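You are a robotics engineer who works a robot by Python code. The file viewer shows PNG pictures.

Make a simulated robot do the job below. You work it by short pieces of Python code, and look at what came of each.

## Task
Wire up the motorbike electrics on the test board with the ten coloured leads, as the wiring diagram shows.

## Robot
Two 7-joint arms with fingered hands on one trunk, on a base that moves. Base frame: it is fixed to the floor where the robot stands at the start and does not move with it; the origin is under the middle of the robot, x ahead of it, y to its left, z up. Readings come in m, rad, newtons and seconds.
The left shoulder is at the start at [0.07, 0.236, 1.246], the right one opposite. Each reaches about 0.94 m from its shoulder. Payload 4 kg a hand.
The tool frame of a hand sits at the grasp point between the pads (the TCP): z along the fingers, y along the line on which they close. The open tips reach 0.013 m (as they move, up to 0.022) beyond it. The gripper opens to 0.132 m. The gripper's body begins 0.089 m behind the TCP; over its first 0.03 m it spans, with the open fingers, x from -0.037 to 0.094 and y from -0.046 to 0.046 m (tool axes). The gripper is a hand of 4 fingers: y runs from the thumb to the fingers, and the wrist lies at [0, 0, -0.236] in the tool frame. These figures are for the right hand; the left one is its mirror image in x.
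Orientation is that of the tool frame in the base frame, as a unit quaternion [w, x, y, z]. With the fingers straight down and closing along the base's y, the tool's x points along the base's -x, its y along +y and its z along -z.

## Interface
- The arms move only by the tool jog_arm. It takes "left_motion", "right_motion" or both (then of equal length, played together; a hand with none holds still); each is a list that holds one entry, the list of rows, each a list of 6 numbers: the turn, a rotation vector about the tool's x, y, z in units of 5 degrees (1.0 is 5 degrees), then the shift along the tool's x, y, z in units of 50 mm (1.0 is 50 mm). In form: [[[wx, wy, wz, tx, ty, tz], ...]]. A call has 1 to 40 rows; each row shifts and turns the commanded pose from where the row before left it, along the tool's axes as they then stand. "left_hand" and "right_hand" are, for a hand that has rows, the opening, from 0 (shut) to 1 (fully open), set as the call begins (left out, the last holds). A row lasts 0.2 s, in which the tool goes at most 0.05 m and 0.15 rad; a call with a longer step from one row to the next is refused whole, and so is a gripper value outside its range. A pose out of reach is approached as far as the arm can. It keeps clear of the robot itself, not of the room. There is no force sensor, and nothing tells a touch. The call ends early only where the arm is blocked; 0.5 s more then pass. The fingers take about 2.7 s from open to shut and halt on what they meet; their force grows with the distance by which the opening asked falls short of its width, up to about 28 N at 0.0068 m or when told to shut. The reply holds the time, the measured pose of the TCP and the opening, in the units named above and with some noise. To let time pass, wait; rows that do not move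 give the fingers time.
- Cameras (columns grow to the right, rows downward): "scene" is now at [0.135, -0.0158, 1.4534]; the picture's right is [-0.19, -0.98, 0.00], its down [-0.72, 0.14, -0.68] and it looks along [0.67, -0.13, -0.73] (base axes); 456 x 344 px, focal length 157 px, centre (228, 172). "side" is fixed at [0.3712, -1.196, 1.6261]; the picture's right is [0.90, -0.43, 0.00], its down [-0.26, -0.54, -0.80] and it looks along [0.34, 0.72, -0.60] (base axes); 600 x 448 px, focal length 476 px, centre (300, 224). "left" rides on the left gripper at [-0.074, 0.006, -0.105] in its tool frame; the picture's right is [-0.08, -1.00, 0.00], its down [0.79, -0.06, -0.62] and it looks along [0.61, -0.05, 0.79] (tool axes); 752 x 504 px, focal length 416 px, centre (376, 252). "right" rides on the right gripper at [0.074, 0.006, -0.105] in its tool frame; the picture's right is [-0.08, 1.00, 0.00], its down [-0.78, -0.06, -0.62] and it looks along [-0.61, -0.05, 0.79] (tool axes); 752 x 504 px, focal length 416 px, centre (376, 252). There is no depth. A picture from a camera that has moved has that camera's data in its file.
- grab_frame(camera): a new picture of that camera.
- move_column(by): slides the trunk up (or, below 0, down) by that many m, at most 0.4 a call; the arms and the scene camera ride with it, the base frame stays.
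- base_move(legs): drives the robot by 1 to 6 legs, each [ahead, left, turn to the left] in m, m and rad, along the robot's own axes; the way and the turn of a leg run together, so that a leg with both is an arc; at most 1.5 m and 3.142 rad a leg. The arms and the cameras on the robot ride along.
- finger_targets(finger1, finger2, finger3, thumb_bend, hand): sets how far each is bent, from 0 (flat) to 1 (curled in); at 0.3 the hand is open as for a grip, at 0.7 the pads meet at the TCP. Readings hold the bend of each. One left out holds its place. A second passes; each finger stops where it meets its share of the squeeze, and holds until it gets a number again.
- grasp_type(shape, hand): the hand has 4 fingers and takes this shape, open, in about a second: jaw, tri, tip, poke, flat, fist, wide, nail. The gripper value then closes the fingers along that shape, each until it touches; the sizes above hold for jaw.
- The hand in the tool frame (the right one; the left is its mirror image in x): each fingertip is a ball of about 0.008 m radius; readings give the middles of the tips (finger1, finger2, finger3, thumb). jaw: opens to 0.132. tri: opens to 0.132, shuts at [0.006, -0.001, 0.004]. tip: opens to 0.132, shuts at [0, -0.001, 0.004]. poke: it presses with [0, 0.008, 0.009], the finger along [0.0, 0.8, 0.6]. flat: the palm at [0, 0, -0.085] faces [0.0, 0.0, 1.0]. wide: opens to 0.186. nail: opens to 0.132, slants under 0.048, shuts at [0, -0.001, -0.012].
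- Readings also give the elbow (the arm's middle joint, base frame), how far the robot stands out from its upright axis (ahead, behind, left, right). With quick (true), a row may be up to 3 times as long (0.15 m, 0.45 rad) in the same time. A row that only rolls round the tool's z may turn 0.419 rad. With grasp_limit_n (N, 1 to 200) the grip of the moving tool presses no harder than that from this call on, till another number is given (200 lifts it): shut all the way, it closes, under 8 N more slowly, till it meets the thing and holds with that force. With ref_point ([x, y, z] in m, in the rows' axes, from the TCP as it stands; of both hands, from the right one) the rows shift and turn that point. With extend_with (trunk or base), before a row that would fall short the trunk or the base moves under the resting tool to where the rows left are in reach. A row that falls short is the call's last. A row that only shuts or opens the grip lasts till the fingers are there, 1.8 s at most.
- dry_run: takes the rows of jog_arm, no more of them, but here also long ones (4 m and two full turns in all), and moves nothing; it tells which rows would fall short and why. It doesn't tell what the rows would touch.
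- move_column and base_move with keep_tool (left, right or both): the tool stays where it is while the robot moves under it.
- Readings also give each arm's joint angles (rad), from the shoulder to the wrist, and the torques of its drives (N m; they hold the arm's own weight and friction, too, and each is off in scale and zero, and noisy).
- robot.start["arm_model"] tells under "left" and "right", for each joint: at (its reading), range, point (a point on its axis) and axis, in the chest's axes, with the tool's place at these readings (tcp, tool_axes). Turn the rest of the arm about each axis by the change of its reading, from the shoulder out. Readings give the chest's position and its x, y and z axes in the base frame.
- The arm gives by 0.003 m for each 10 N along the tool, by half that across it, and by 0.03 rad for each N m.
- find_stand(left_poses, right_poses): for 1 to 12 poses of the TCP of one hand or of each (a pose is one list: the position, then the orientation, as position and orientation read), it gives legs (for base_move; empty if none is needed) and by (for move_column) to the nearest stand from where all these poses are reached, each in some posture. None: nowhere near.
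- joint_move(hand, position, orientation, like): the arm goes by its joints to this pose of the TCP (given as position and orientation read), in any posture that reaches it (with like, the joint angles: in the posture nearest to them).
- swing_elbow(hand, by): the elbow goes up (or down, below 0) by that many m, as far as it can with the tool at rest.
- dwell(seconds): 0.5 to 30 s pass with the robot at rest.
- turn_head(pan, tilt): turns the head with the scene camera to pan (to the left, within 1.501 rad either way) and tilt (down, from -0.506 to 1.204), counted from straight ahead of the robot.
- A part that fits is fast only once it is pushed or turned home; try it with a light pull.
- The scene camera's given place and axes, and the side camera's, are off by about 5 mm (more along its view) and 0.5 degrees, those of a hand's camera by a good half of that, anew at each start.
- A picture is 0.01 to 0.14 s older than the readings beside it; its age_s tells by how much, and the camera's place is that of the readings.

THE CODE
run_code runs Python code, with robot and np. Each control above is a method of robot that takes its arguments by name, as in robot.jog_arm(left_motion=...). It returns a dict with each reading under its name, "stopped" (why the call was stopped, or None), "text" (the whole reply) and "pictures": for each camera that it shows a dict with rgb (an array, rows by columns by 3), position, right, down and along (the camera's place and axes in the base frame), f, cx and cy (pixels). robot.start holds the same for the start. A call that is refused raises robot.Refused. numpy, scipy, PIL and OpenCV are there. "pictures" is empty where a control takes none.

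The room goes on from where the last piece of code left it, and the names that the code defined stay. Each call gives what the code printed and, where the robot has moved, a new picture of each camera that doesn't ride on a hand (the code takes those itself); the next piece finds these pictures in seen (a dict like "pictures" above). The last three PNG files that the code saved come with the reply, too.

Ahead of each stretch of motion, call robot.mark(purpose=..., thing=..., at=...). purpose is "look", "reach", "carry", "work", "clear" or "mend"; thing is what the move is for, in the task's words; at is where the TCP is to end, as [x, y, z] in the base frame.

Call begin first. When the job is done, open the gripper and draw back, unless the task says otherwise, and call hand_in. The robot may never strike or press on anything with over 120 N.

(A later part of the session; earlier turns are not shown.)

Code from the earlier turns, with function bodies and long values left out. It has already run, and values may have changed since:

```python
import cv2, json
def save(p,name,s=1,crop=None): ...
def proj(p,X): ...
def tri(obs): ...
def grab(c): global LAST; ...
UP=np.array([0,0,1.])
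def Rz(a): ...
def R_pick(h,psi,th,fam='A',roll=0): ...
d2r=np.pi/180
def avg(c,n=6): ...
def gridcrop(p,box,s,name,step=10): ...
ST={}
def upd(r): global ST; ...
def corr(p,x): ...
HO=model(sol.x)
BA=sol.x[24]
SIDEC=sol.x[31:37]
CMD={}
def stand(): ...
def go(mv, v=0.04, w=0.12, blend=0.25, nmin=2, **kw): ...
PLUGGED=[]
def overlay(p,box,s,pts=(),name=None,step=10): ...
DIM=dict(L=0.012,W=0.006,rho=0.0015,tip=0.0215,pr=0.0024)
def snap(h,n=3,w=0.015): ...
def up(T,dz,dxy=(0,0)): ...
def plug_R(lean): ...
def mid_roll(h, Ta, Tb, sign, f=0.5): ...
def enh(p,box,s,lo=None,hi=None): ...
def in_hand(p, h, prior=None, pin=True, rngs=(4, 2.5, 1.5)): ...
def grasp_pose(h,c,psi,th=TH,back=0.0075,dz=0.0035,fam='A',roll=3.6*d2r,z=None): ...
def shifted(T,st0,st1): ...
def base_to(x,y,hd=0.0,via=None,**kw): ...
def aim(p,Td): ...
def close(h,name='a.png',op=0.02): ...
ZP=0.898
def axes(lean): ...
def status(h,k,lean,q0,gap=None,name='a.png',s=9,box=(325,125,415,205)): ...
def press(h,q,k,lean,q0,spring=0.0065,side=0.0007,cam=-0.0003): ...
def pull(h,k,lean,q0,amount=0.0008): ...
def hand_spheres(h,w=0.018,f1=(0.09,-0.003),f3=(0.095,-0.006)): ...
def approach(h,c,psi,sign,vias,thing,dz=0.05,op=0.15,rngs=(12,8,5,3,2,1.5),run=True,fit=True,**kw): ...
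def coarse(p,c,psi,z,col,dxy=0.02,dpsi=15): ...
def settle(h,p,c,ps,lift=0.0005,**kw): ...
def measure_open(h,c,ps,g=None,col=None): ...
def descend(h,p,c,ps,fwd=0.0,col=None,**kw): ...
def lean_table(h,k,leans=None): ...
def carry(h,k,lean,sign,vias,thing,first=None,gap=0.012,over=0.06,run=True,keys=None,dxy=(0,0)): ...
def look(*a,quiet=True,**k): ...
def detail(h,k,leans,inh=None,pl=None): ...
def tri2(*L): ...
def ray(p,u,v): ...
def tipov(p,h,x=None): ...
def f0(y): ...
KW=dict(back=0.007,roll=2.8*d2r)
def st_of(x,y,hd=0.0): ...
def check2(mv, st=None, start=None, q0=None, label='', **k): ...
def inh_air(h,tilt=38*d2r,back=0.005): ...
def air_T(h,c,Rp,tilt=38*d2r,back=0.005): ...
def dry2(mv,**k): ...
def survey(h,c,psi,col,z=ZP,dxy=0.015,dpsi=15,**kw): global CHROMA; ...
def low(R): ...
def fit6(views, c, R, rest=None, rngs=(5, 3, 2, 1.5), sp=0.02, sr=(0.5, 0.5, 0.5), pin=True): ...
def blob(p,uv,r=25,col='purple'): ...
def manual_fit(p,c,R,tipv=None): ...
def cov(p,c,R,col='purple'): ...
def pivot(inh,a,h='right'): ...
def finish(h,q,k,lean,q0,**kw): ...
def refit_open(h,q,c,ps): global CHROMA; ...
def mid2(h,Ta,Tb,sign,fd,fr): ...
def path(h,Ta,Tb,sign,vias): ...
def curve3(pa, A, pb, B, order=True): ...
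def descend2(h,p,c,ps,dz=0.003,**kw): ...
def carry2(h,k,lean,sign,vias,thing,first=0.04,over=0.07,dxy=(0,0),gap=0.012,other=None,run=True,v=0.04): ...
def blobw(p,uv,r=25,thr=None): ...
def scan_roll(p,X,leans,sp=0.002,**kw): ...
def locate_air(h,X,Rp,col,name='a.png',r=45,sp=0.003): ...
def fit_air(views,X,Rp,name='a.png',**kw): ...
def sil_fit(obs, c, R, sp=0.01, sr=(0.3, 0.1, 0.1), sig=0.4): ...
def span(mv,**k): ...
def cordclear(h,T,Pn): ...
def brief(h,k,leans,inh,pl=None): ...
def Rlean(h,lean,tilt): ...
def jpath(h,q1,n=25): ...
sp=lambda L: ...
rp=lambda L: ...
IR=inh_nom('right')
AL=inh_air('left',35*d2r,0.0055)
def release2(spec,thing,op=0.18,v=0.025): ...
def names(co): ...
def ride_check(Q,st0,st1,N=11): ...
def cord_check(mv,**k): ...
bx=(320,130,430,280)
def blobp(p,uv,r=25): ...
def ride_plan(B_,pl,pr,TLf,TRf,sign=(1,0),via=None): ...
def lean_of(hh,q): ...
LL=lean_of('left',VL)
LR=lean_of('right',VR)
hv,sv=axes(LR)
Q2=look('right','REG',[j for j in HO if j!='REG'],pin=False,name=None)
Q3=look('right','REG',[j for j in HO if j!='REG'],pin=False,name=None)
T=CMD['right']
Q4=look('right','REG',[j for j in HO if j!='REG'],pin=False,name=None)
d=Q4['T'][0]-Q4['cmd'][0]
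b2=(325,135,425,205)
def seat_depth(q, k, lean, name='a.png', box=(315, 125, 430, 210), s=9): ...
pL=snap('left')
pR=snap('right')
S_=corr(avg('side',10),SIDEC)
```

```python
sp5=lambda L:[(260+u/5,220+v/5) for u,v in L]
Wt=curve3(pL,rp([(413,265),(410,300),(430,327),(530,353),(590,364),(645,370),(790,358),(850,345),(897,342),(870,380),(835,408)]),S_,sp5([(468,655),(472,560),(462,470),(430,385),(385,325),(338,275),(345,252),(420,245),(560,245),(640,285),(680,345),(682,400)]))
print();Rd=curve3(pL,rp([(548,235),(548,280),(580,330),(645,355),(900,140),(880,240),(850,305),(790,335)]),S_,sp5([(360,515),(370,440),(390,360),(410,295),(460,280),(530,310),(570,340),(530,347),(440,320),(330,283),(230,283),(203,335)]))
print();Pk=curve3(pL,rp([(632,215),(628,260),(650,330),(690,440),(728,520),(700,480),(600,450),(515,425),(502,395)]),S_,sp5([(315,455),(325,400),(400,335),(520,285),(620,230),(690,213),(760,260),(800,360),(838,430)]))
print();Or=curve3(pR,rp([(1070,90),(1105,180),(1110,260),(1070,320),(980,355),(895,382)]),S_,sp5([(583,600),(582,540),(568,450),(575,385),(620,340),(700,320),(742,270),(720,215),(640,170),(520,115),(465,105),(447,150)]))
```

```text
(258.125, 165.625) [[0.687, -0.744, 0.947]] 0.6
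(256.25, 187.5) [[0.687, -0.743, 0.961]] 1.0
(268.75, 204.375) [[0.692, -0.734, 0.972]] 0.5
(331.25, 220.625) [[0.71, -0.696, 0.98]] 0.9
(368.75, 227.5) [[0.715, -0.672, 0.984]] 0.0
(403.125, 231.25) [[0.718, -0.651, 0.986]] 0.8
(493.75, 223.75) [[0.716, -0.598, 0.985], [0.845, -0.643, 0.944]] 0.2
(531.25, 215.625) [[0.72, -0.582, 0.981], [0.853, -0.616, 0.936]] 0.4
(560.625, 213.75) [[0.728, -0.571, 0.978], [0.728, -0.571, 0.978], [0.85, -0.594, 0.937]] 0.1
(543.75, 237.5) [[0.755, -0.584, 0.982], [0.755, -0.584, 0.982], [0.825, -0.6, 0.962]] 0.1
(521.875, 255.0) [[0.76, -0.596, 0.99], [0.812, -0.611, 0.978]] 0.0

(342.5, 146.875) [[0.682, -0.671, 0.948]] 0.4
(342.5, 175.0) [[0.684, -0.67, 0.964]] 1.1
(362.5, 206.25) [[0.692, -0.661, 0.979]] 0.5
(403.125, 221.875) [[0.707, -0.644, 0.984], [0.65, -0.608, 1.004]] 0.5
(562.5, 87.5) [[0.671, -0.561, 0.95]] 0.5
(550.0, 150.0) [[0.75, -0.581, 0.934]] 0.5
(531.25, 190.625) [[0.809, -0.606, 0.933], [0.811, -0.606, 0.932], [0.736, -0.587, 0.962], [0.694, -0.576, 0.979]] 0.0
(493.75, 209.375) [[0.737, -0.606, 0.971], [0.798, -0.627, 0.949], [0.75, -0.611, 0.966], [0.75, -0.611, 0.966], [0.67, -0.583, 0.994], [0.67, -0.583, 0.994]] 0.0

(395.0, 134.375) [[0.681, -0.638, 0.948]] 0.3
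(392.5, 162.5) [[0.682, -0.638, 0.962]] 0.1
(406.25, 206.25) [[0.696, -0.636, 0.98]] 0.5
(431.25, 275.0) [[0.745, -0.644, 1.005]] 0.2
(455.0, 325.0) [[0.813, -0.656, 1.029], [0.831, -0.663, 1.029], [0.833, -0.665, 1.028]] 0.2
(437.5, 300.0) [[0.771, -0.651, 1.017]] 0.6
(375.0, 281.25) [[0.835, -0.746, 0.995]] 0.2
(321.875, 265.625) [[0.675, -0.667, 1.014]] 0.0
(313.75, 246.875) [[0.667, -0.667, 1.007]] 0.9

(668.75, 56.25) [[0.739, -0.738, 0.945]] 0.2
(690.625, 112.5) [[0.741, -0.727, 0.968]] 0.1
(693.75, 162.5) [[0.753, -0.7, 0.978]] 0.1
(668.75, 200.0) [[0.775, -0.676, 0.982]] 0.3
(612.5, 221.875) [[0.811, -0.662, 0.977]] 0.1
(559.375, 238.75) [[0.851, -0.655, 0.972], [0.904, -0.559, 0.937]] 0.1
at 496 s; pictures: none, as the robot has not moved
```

```python
def poly(P_,k=4):
    P_=np.array(P_,float);return np.concatenate([np.linspace(P_[i],P_[i+1],k,endpoint=False) for i in range(len(P_)-1)]+[P_[-1:]])
CW=poly([(0.690,-0.747,0.95),(0.690,-0.745,0.961),(0.694,-0.736,0.972),(0.712,-0.699,0.98),(0.72,-0.654,0.986),(0.718,-0.60,0.985),(0.73,-0.574,0.978),(0.812,-0.613,0.98),(0.831,-0.672,0.95)])
CRd=poly([(0.686,-0.674,0.95),(0.695,-0.664,0.979),(0.71,-0.647,0.984),(0.79,-0.62,0.96),(0.70,-0.58,0.98),(0.674,-0.561,0.95)])
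CP=poly([(0.684,-0.640,0.95),(0.699,-0.638,0.98),(0.748,-0.646,1.005),(0.82,-0.66,1.03),(0.84,-0.75,0.995),(0.84,-0.82,0.975),(0.84,-0.832,0.95)])
COr=poly([(0.74,-0.744,0.95),(0.742,-0.73,0.968),(0.753,-0.703,0.978),(0.811,-0.665,0.977),(0.86,-0.65,0.99),(0.86,-0.58,1.0),(0.83,-0.52,0.98),(0.821,-0.503,0.95)])
CPu=poly([(0.738,-0.708,0.95),(0.76,-0.684,0.99),(0.82,-0.637,1.01),(0.865,-0.65,1.02),(0.861,-0.724,1.01),(0.836,-0.758,0.95)])
CORD=np.r_[CW,CRd,CP,COr,CPu]
detail('right','RIND',range(195,226,5),IR);detail('left','J8',range(110,136,5),AL)
cB=np.array([0.962,-0.166,ZP]);psB=45*d2r;gB=grasp_pose('right',cB,psB,**KW)
B_=(0.22,-0.15,0.0);st1=st_of(*B_);st0=stand()
PR1=up(gB,0.24,(-0.08,-0.10));PL1=air_T('left',[0.68,0.0,1.07],plug_R(125*d2r),35*d2r,0.0055)
PL0=shifted(PL1,st1,st0);PR0=shifted(PR1,st1,st0);print(PL0[0],PR0[0])
Ta=CMD['left'];Tb=CMD['right']
mv={'left':[(Ta[0]+[-0.02,0.01,0.05],mid_roll('left',Ta,PL0,0,0.3)),PL0],'right':path('right',Tb,PR0,+1,[((0.77,-0.86,1.12),0.2,0.15)])+[PR0]}
Q=check2(mv);cord_check(mv);dry2(mv);ride_check(Q,st0,st1)
HR=(np.array([0.78,-0.19,1.41]),R_pick('right',50*d2r,85*d2r)@Rz(-100*d2r))
Q2_=check2({'right':[up(gB,0.11),gB]},st1,{'right':PR1},Q)
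check2({'right':[up(gB,0.05)]+path('right',gB,HR,-1,[((0.90,-0.20,1.12),0.3,0.3),((0.82,-0.21,1.30),0.7,0.7)])+[HR]},st1,{'right':gB},Q2_)
```

```text
r RIND 195 (np.float64(0.0171), 'sCOIL') {'REG': -2} later: {}
r RIND 200 (np.float64(0.0125), 'sCOIL') {} later: {'COIL': -1}
r RIND 205 (np.float64(0.0078), 'sCOIL') {} later: {'COIL': -4}
r RIND 210 (np.float64(0.0031), 'sCOIL') {} later: {'COIL': -8}
r RIND 215 (np.float64(-0.0004), 'sCOIL') {} later: {'COIL': -9}
r RIND 220 (np.float64(-0.002), 'sCOIL') {} later: {'COIL': -8}
r RIND 225 (np.float64(-0.0016), 'sCOIL') {} later: {'COIL': -2}
l J8 110 (np.float64(0.0086), 'jbox') {'J7': 3} later: {}
l J8 115 (np.float64(0.0086), 'jbox') {} later: {}
l J8 120 (np.float64(0.0086), 'jbox') {} later: {}
l J8 125 (np.float64(0.0086), 'jbox') {} later: {}
l J8 130 (np.float64(0.0086), 'jbox') {'J7': 2} later: {}
l J8 135 (np.float64(0.0086), 'jbox') {'J7': 0} later: {}
[ 0.5605 -0.5276  1.0792] [ 0.7828 -0.7829  1.1442]
 left 23 rows err 0.0000 margin 0.16 room 0.066 term @1 end 0.110 term q [ 1.49  1.21 -1.62  2.36 -0.89 -0.2   0.09]
 right 23 rows err 0.0000 margin 0.02 room 0.104 rREG @1 end 0.170 rind q [ 0.99  0.85 -0.86  1.87 -1.01 -0.32  2.98]
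   arm-arm 0.157 @1 end 0.275
  cords left [58, 62, 66, 72, 77, 82, 88, 93, 99, 103, 108, 112, 116, 120, 124, 128, 133, 137, 141, 146, 150, 154, 156]
  cords right [73, 93, 121, 138, 143, 146, 148, 148, 148, 148, 148, 148, 148, 149, 149, 149, 150, 149, 148, 147, 147, 146, 146]
23 rows: every row is in reach
  ride {'left': [(np.float64(0.1065), 'battery'), np.float64(0.156)], 'right': [(np.float64(0.0969), 'diagram'), np.float64(0.106)]}
 right 9 rows err 0.0000 margin 0.07 room 0.008 mat @7 end -0.007 mat q [ 0.74  0.35 -0.9   1.13 -0.55 -0.31  2.28]
   arm-arm 0.247 @4 end 0.258
 right 17 rows err 0.0000 margin 0.20 room 0.039 mat @1 end 0.138 shelf q [ 1.09  0.97 -0.69  2.31 -0.65 -0.3   1.53]
   arm-arm 0.237 @4 end 0.280
at 496 s; pictures: scene, side
```

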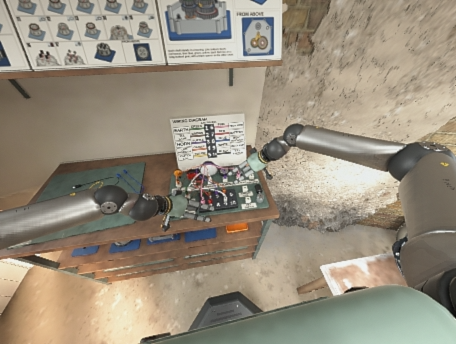

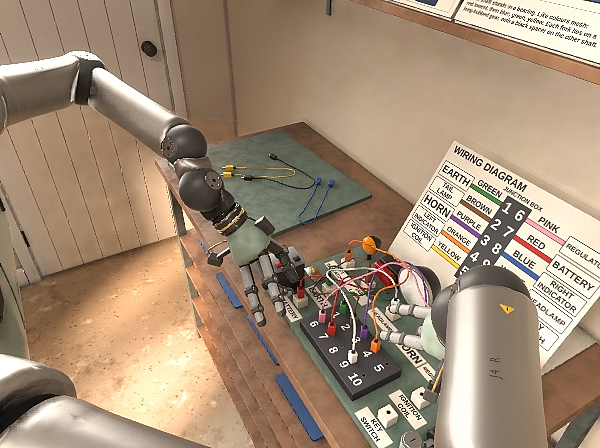

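```python
B_=(0.18,-0.14,0.0);st1=st_of(*B_)
PR1=up(gB,0.24,(-0.08,-0.08));PR1=(PR1[0],PR1[1]@Rz(-35*d2r));PL1=air_T('left',[0.69,0.0,1.06],plug_R(125*d2r),35*d2r,0.0055)
PL0=shifted(PL1,st1,st0);PR0=shifted(PR1,st1,st0);print(PL0[0],PR0[0])
mv={'left':[(Ta[0]+[-0.015,0.01,0.04],mid_roll('left',Ta,PL0,0,0.3)),PL0],'right':path('right',Tb,PR0,+1,[((0.78,-0.86,1.12),0.2,0.15)])+[PR0]}
Q=check2(mv);cord_check(mv);ride_check(Q,st0,st1);check2({'right':[up(gB,0.10),gB]},st1,{'right':PR1},Q)
if dry2(mv):
    robot.mark(purpose='reach',thing='blue lead',at=[float(x) for x in gB[0]])
    r=go(mv,v=0.035,w=0.145,right_hand=0.15)
    if not r['stopped']:
        r=base_to(*B_)
        if not r['stopped']:
            go({'right':[up(gB,0.10)]},v=0.03,w=0.14)
            A1,c,ps=survey('right',cB,psB,'blue')
S_=corr(avg('side',10),SIDEC);gridcrop(S_,(200,120,380,240),6,'b.png',10)
```

```text
[ 0.6112 -0.5328  1.0692] [ 0.8216 -0.7691  1.1442]
 left 19 rows err 0.0000 margin 0.29 room 0.065 term @1 end 0.081 term q [ 1.48  1.09 -1.63  2.19 -0.87 -0.17  0.04]
 right 19 rows err 0.0000 margin 0.49 room 0.111 rREG @1 end 0.134 diagram q [ 1.34  0.86 -1.33  1.74 -0.78 -0.18  2.44]
   arm-arm 0.159 @0 end 0.261
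  cords left [58, 61, 66, 70, 75, 80, 85, 88, 91, 93, 95, 97, 100, 103, 106, 109, 113, 116, 117]
  cords right [74, 98, 129, 138, 141, 141, 141, 139, 138, 137, 135, 135, 133, 133, 131, 129, 128, 127, 126]
  ride {'left': [(np.float64(0.0812), 'term'), np.float64(0.117)], 'right': [(np.float64(0.0896), 'diagram'), np.float64(0.094)]}
 right 9 rows err 0.0000 margin 0.38 room 0.008 mat @7 end -0.007 mat q [ 0.93  0.32 -1.15  0.91 -0.5  -0.12  2.41]
   arm-arm 0.238 @4 end 0.250
19 rows: every row is in reach
left 18 rows; err mm [-1.7 -0.9  2.1] deg [ 0.22  0.18 -0.03] q [1.489, 1.103, -1.635, 2.206, -0.869, -0.176, 0.051]
right 18 rows; err mm [ 0.2 -2.  -0.4] deg [-0.06  0.03  0.05] q [1.225, 0.833, -1.157, 1.731, -0.862, -0.222, 2.386]
base [0.1921, -0.1541, -0.02] t 504.2
right 8 rows; err mm [-0.5 -3.2 -0.2] deg [-0.15 -0.21 -0.14] q [1.038, 0.403, -1.15, 1.194, -0.634, -0.267, 2.615]
  plug [ 0.9571 -0.1695  0.898 ] 44.1 rms 0.54 score 34.1 [ 43.  65. 112.]
  idle tip at [ 1.0036 -0.266   0.8986]
at 507 s; pictures: scene, side, a.png, b.png
```

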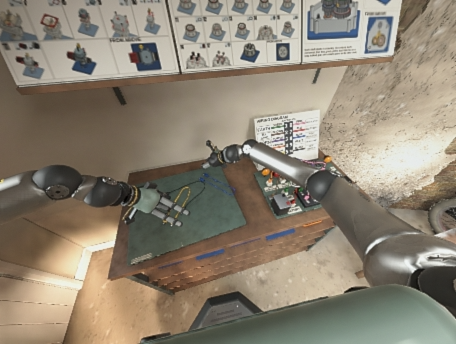

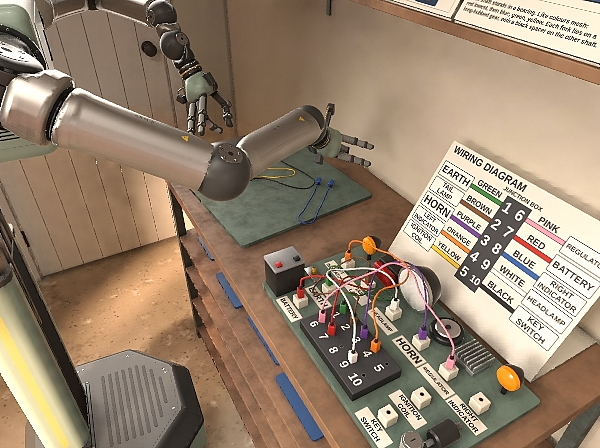

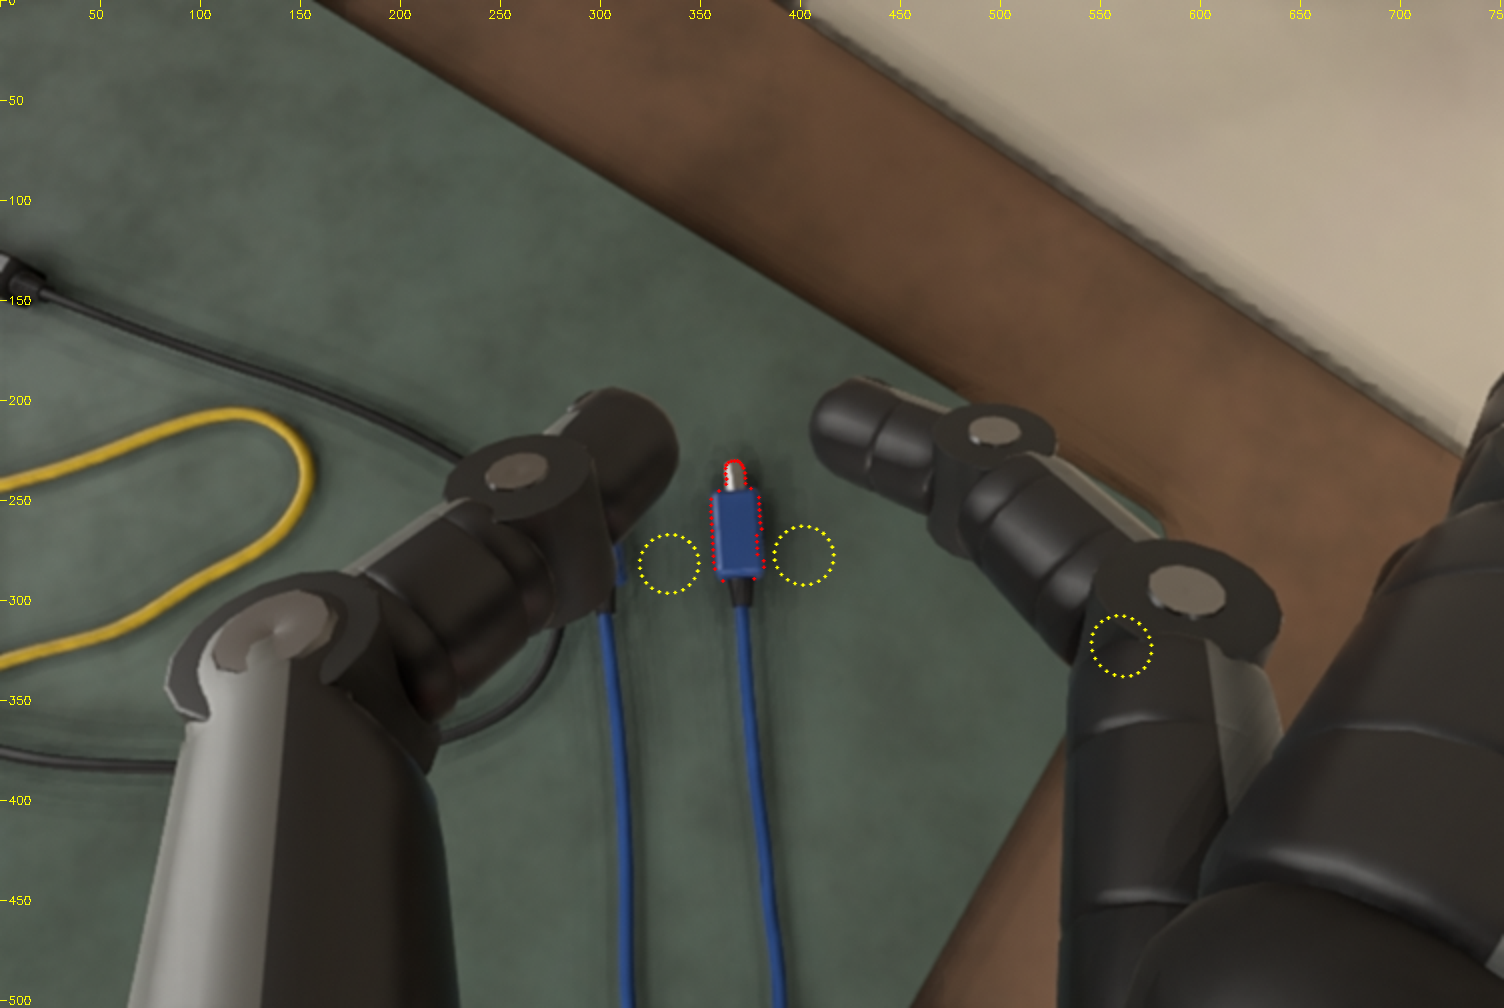

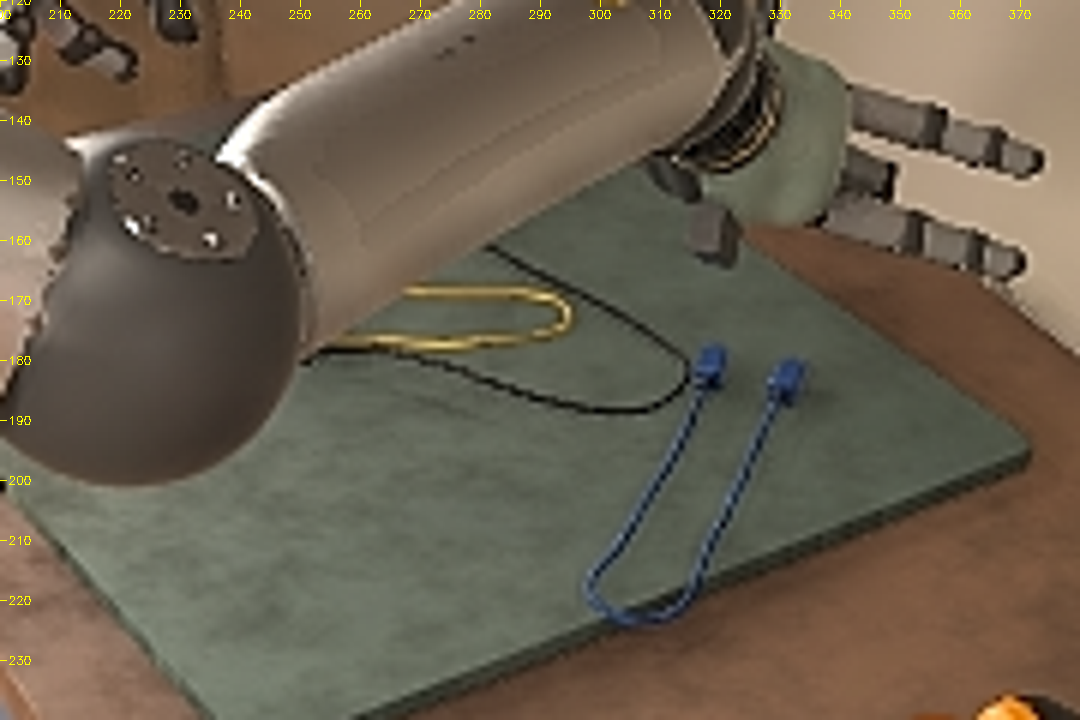

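```python
print(ST['right_joint torques'])
q,d,rms=descend2('right',A1,c,ps,dz=0.0027,back=0.0065,roll=2.8*d2r);print(rms,ST['right_fingertips'])
```

```text
[22.63, -0.27, 8.18, 3.61, 1.19, 0.29, -0.07]
right 8 rows; err mm [ 2.1 -2.6  1.8] deg [-0.18 -0.21 -0.25] q [0.937, 0.311, -1.216, 0.972, -0.454, -0.164, 2.482]
  at [2.5 0.7 2.1] tau [20.98, 0.01, 6.62, 3.7, 1.01, 0.19, -0.12]
  open fit [ 0.9592 -0.1699  0.898 ] 45.8 0.5 size z 0.9009
  pinch in plug frame mm [-5.1  0.7  3.9]
0.5036500858052353 [[0.023, 0.1033, -0.012], [0.0, 0.0187, 0.0046], [-0.0234, 0.1027, -0.0135], [-0.0001, -0.0181, 0.0038]]
at 509 s; pictures: scene, side, b.png
```

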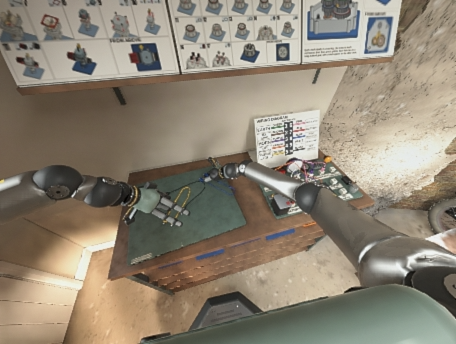

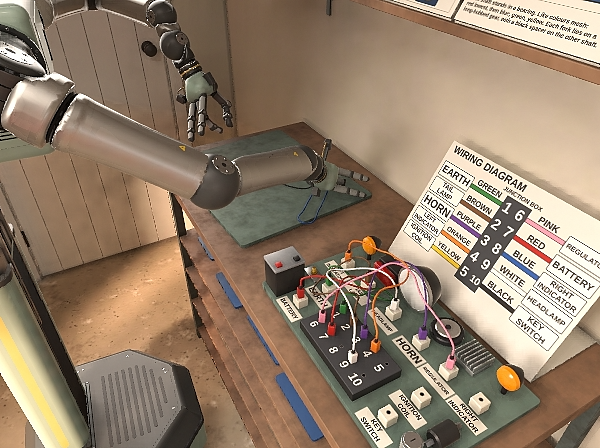

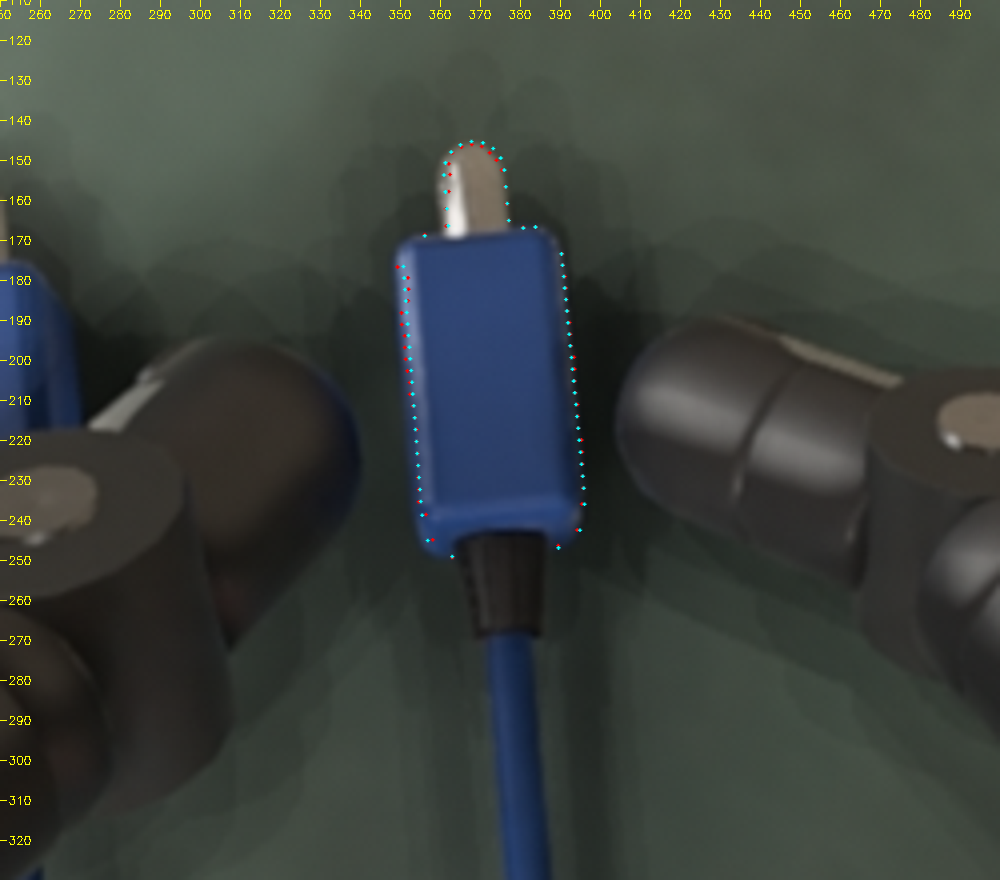

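```python
go({'right':[up(CMD['right'],-0.0013)]},v=0.004);q=snap('right');d=refit_open('right',q,c,ps);print(ST['right_fingertips'],ST['right_joint torques'])
CHROMA=False;q=close('right');print(ST['right_fingertips'])
```

```text
right 2 rows; err mm [ 2.1 -2.5  2.9] deg [-0.07 -0.22 -0.17] q [0.935, 0.309, -1.216, 0.97, -0.452, -0.162, 2.482]
  open fit [ 0.9592 -0.1698  0.898 ] 45.8 0.47 size z 0.9003
  pinch in plug frame mm [-5.1  0.7  3.9]
[[0.023, 0.1033, -0.012], [0.0, 0.0187, 0.0046], [-0.0234, 0.1027, -0.0135], [-0.0001, -0.0181, 0.0038]] [20.25, 0.02, 5.79, 3.1, 0.69, 0.11, -0.08]
  closed: open 0.0099 [-0.6  0.2 -0.   3.2  0.   1.6] rms 0.36 bias 0.26
[[0.023, 0.0942, -0.0055], [-0.0004, 0.0114, 0.0054], [-0.0232, 0.0975, -0.0079], [-0.0003, -0.0125, 0.0029]]
at 511 s; pictures: scene, side, b.png, a.png
```

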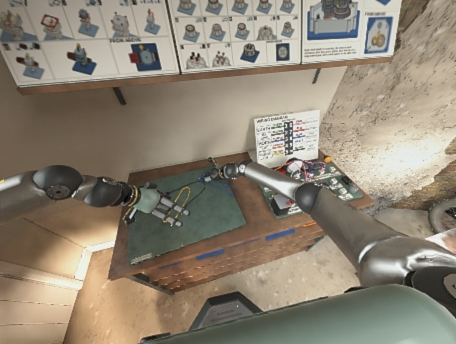

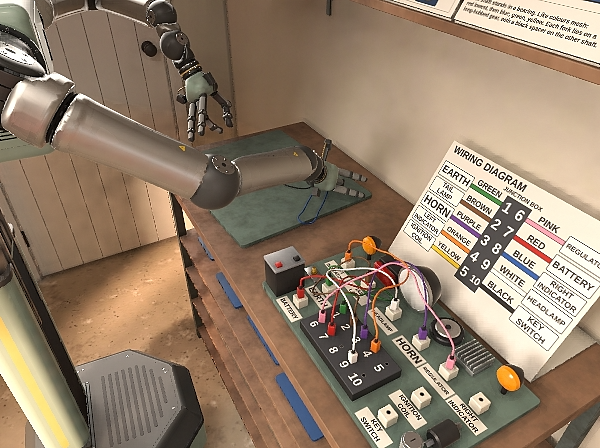

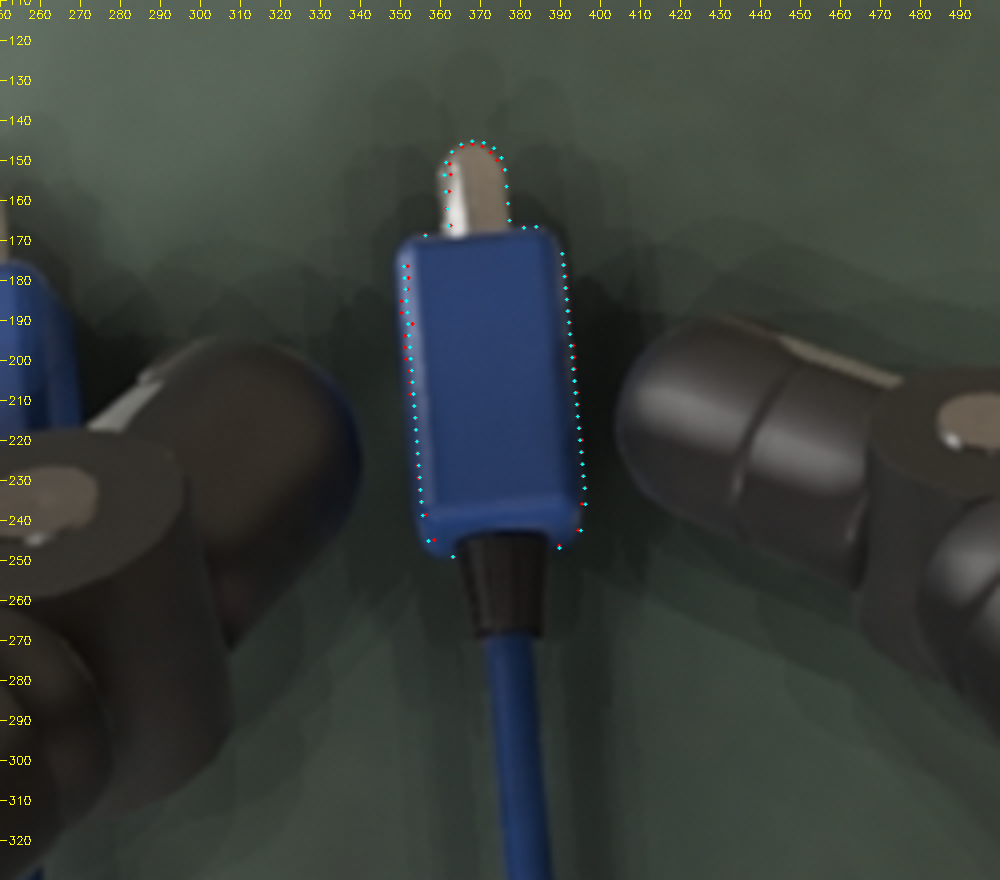

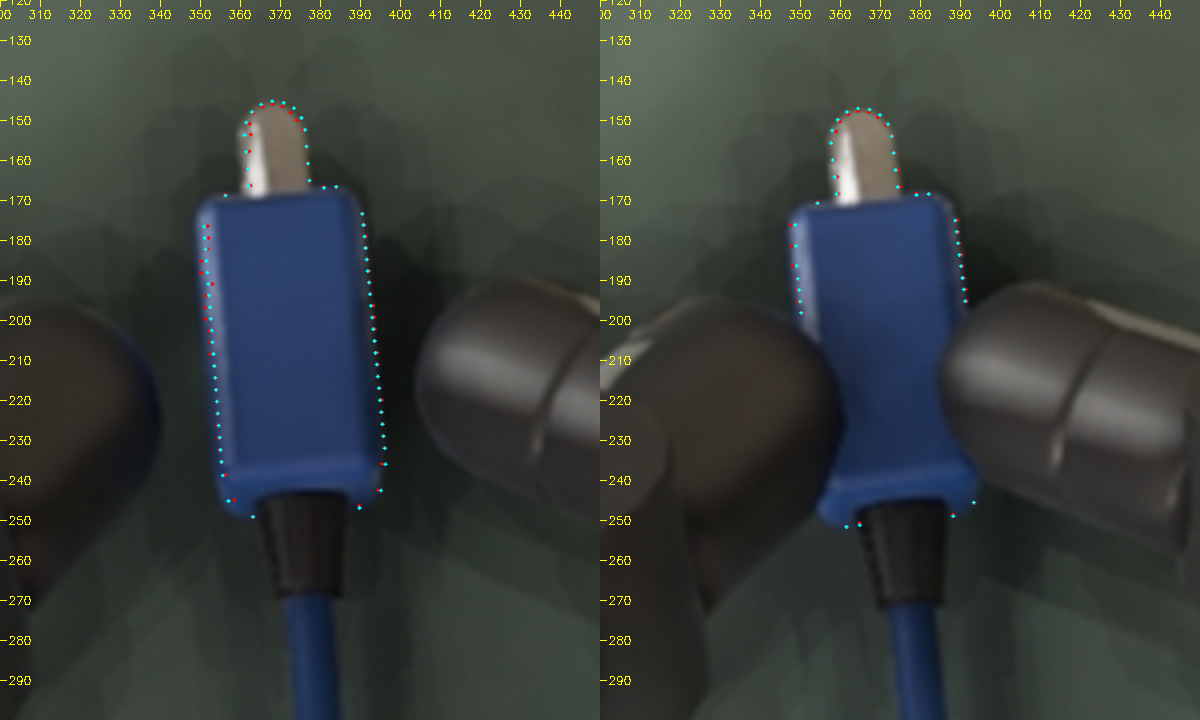

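```python
robot.mark(purpose='carry',thing='blue lead',at=[float(x) for x in HR[0]])
Ta=up(CMD['right'],0.05);go({'right':[Ta]},v=0.013)
pR=snap('right');cl,Rl,E=in_hand(pR,'right');print(ST['right_opening'],np.round(E['x']*[1e3,1e3,1e3,57,57,57],1),E['rms'],E['bias'])
save(overlay(pR,bx,6,[(E['e'],(255,0,0)),(E['uv'],(0,255,255))]),'c.png')
mv={'right':path('right',Ta,HR,-1,[((0.92,-0.20,1.12),0.25,0.25),((0.84,-0.21,1.30),0.7,0.7)])+[HR]};check2(mv)
if ST['right_opening']>0.007 and abs(E['x'][3])<0.1 and dry2(mv):
    r=go(mv,v=0.025,w=0.09)
    S_=corr(avg('side'),SIDEC);pL=snap('left');pR=snap('right')
    gridcrop(S_,(160,0,440,260),4,'a.png',20)
    save(np.hstack([pL['rgb'],pR['rgb']]),'b.png');print(ST['time_s'],ST['right_opening'])
```

```text
right 6 rows; err mm [ 0.4 -1.9 -1.4] deg [-0.22 -0.12 -0.24] q [0.981, 0.372, -1.197, 1.115, -0.529, -0.237, 2.562]
0.0088 [-0.3  1.  -0.  -0.7 -0.   0.3] 0.3091084042868902 -0.3261380933454092
 right 16 rows err 0.0000 margin 0.31 room 0.036 shelf @10 end 0.138 shelf q [ 1.29  0.98 -0.99  2.2  -0.48 -0.26  1.5 ]
   arm-arm 0.213 @2 end 0.258
16 rows: every row is in reach
right 24 rows; err mm [-2.  -0.3 -1.5] deg [-0.21  0.11 -0.34] q [1.382, 0.998, -1.08, 2.211, -0.452, -0.265, 1.534]
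518.3 0.009
at 520 s; pictures: scene, side, c.png, a.png, b.png
```

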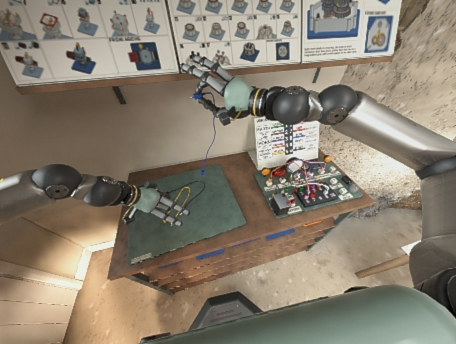

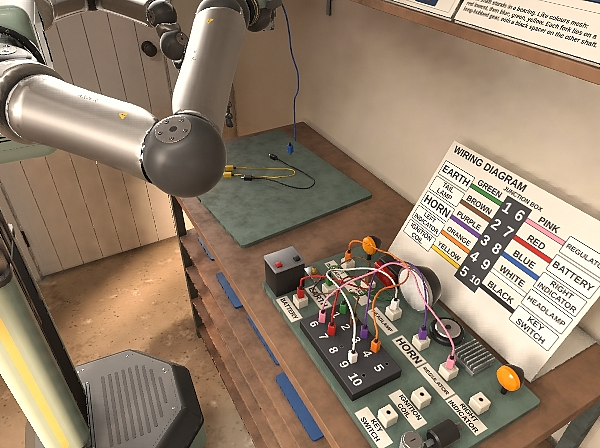

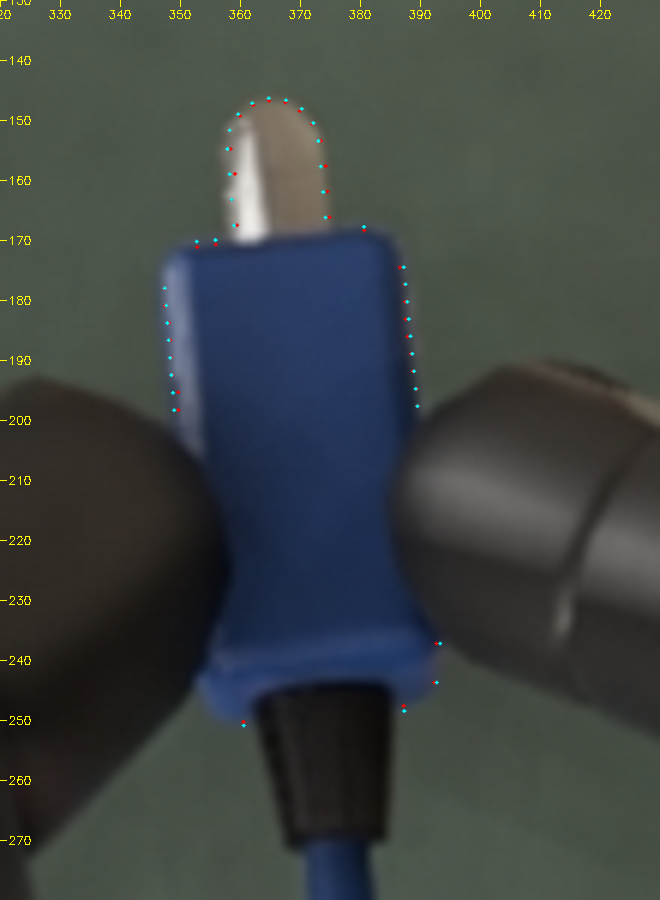

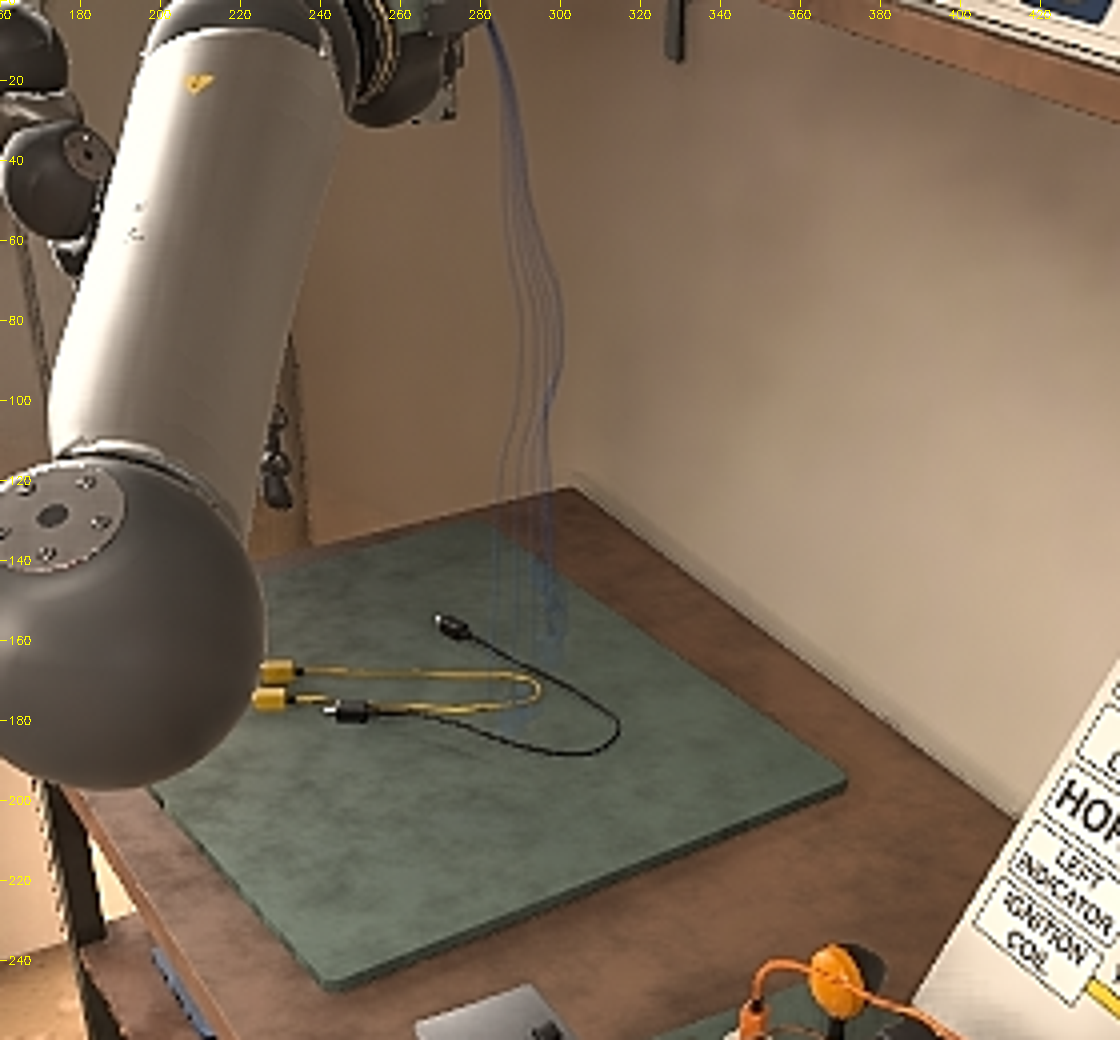

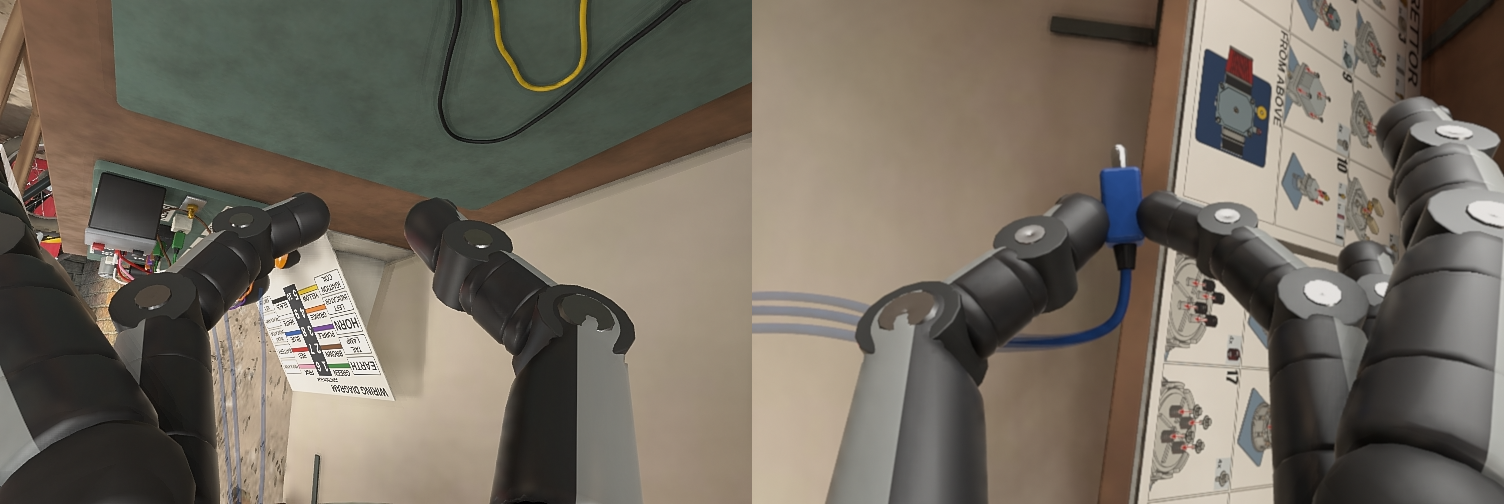

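```python
upd(robot.dwell(seconds=5))
tr=[]
for i in range(8):
    s_=grab('side');tr.append(blob(s_,(290,165),40,'blue'))
print(np.round(tr,1).tolist())
S_=corr(avg('side',4),SIDEC);SC=avg('scene',4);pL=snap('left')
save(np.hstack([gridcrop(S_,(250,110,330,210),7,None,10),gridcrop(SC,(180,150,230,200),14,None,10)]),'a.png');save(pL,'b.png',1.5)
```

```text
[[298.7, 155.5], [300.6, 157.4], [301.6, 160.8], [298.3, 168.2], [294.6, 172.0], [285.3, 176.2], [280.6, 176.6], [276.5, 176.5]]
at 530 s; pictures: scene, side, a.png, b.png
```

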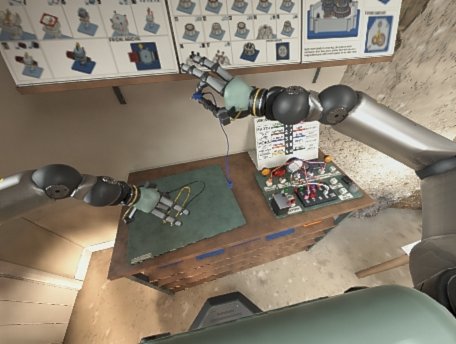

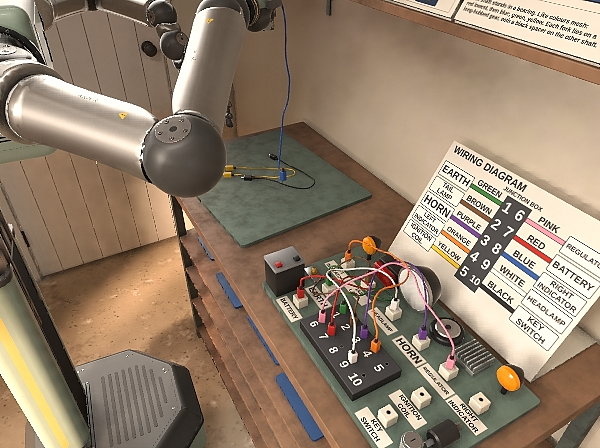

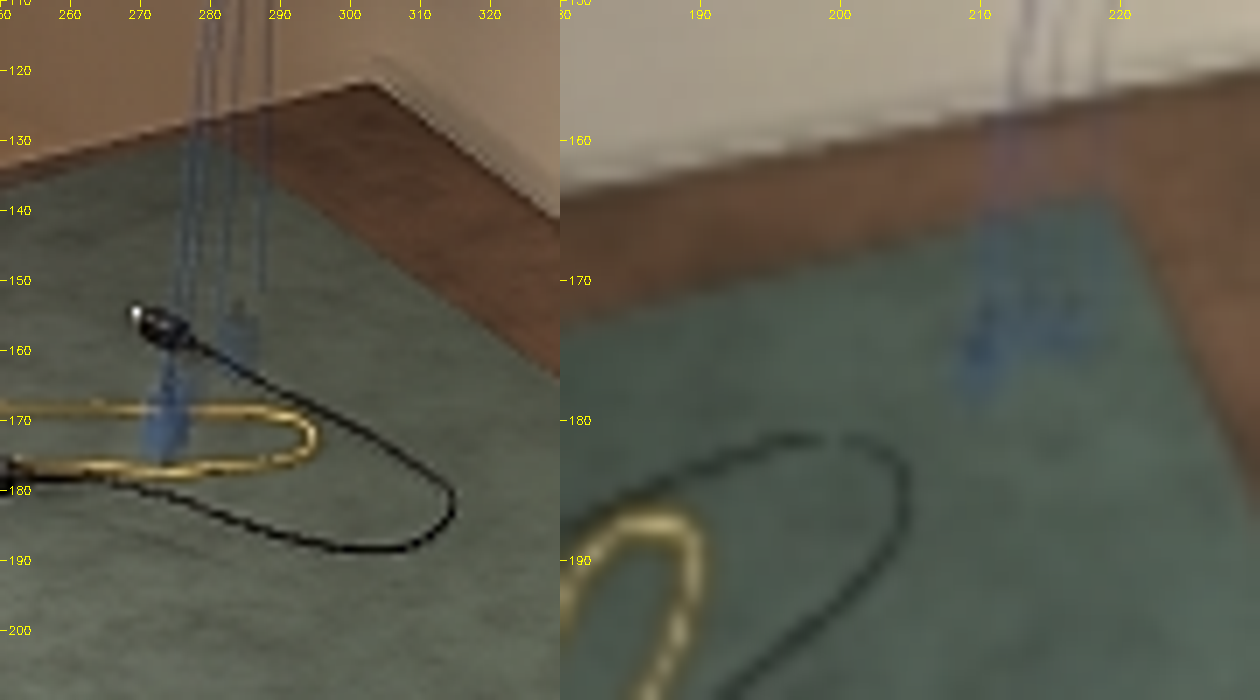

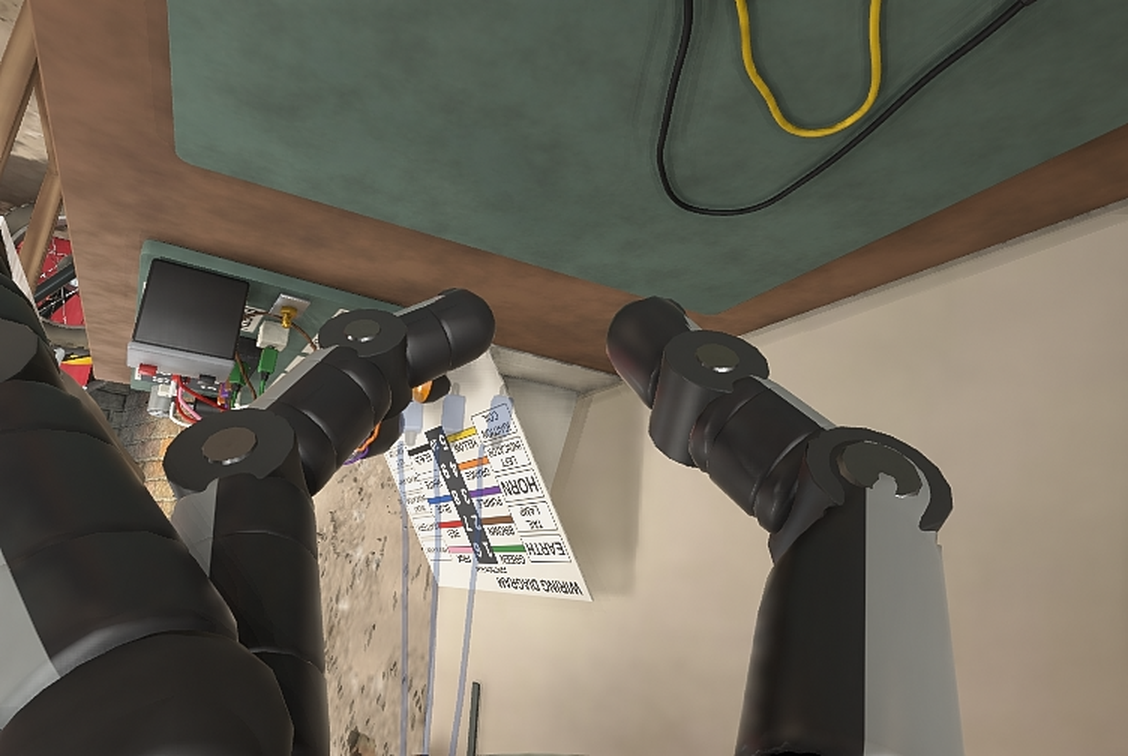

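```python
import time
def blobb(p,box):
    a=p['rgb'][box[1]:box[3],box[0]:box[2]].astype(float);g=a[...,2]-a[...,0];m=(g>25).astype(np.uint8);d=cv2.distanceTransform(m,cv2.DIST_L2,3);m2=d>0.6*d.max();v,u=np.nonzero(m2)
    return np.array([u.mean()+box[0]+0.5,v.mean()+box[1]+0.5])
def track_swing(N=24):
    out=[]
    for i in range(N):
        r=robot.grab_frame(camera='side');s_=r['pictures']['side'];out.append([r.get('time_s',np.nan)-s_.get('age_s',0),*blobb(s_,(240,120,340,210))])
    return np.array(out),r
tr,r=track_swing();print([k for k in r]);print(np.round(tr,2).tolist())
```

```text
['stopped', 'text', 'taken', 'pictures']
[[nan, 286.0, 174.29], [nan, 281.64, 174.86], [nan, 275.38, 173.0], [nan, 274.5, 171.5], [nan, 276.42, 165.75], [nan, 279.0, 162.77], [nan, 283.0, 160.77], [nan, 291.93, 157.69], [nan, 295.17, 158.06], [nan, 298.07, 158.63], [nan, 300.19, 163.35], [nan, 298.91, 166.17], [nan, 296.75, 169.25], [nan, 288.65, 173.27], [nan, 284.5, 174.19], [nan, 277.35, 173.27], [nan, 275.27, 171.81], [nan, 274.77, 170.14], [nan, 277.9, 164.0], [nan, 281.43, 162.36], [nan, 284.93, 159.88], [nan, 289.5, 159.0], [nan, 296.67, 158.67], [nan, 298.77, 159.5]]
at 536 s; pictures: none, as the robot has not moved
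```

```python
upd(robot.dwell(seconds=30));tr,r=track_swing(16);print(r['taken'],np.round(tr[:,1:].min(0),1),np.round(tr[:,1:].max(0),1),np.round(tr[:,1:],1).tolist())
```

```text
[288.2 165.4] [288.4 165.6] [[288.3, 165.5], [288.3, 165.5], [288.3, 165.5], [288.3, 165.5], [288.3, 165.5], [288.3, 165.5], [288.3, 165.5], [288.3, 165.5], [288.3, 165.5], [288.3, 165.5], [288.3, 165.5], [288.2, 165.6], [288.4, 165.4], [288.3, 165.5], [288.3, 165.5], [288.2, 165.6]]
at 570 s; pictures: scene, side
```

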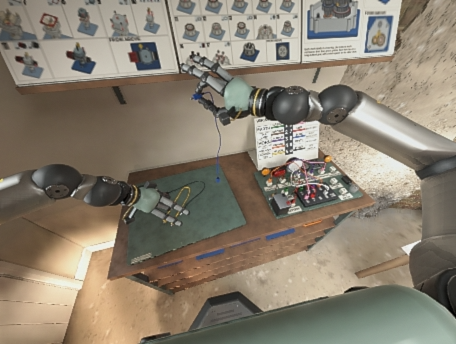

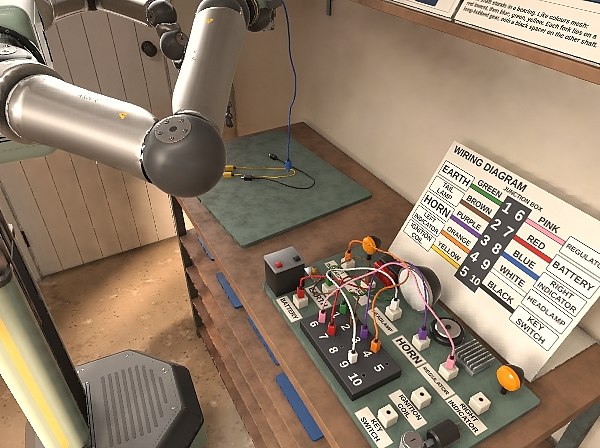

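```python
S_=corr(avg('side',8),SIDEC);SC=avg('scene',8);pL=snap('left')
a=blobb(S_,(270,150,310,185));b=blobb(SC,(208,170,230,192));X,e=tri([(S_,*a),(SC,*b)]);print(a,b,X,e,proj(pL,X))
uv=proj(pL,X);save(np.hstack([enh(pL,(int(uv[0]-40),int(uv[1]-40),int(uv[0]+40),int(uv[1]+40)),9),enh(S_,(276,153,300,177),30)]),'a.png')
pR=snap('right');save(enh(pR,bx,6),'b.png')
```

```text
[288.3462 165.5   ] [217.9286 179.0714] [ 0.7935 -0.2259  1.0283] [array([-0.1,  0.2]), array([-0. , -0.1])] [318.1632 271.2978]
at 570 s; pictures: a.png, b.png
```

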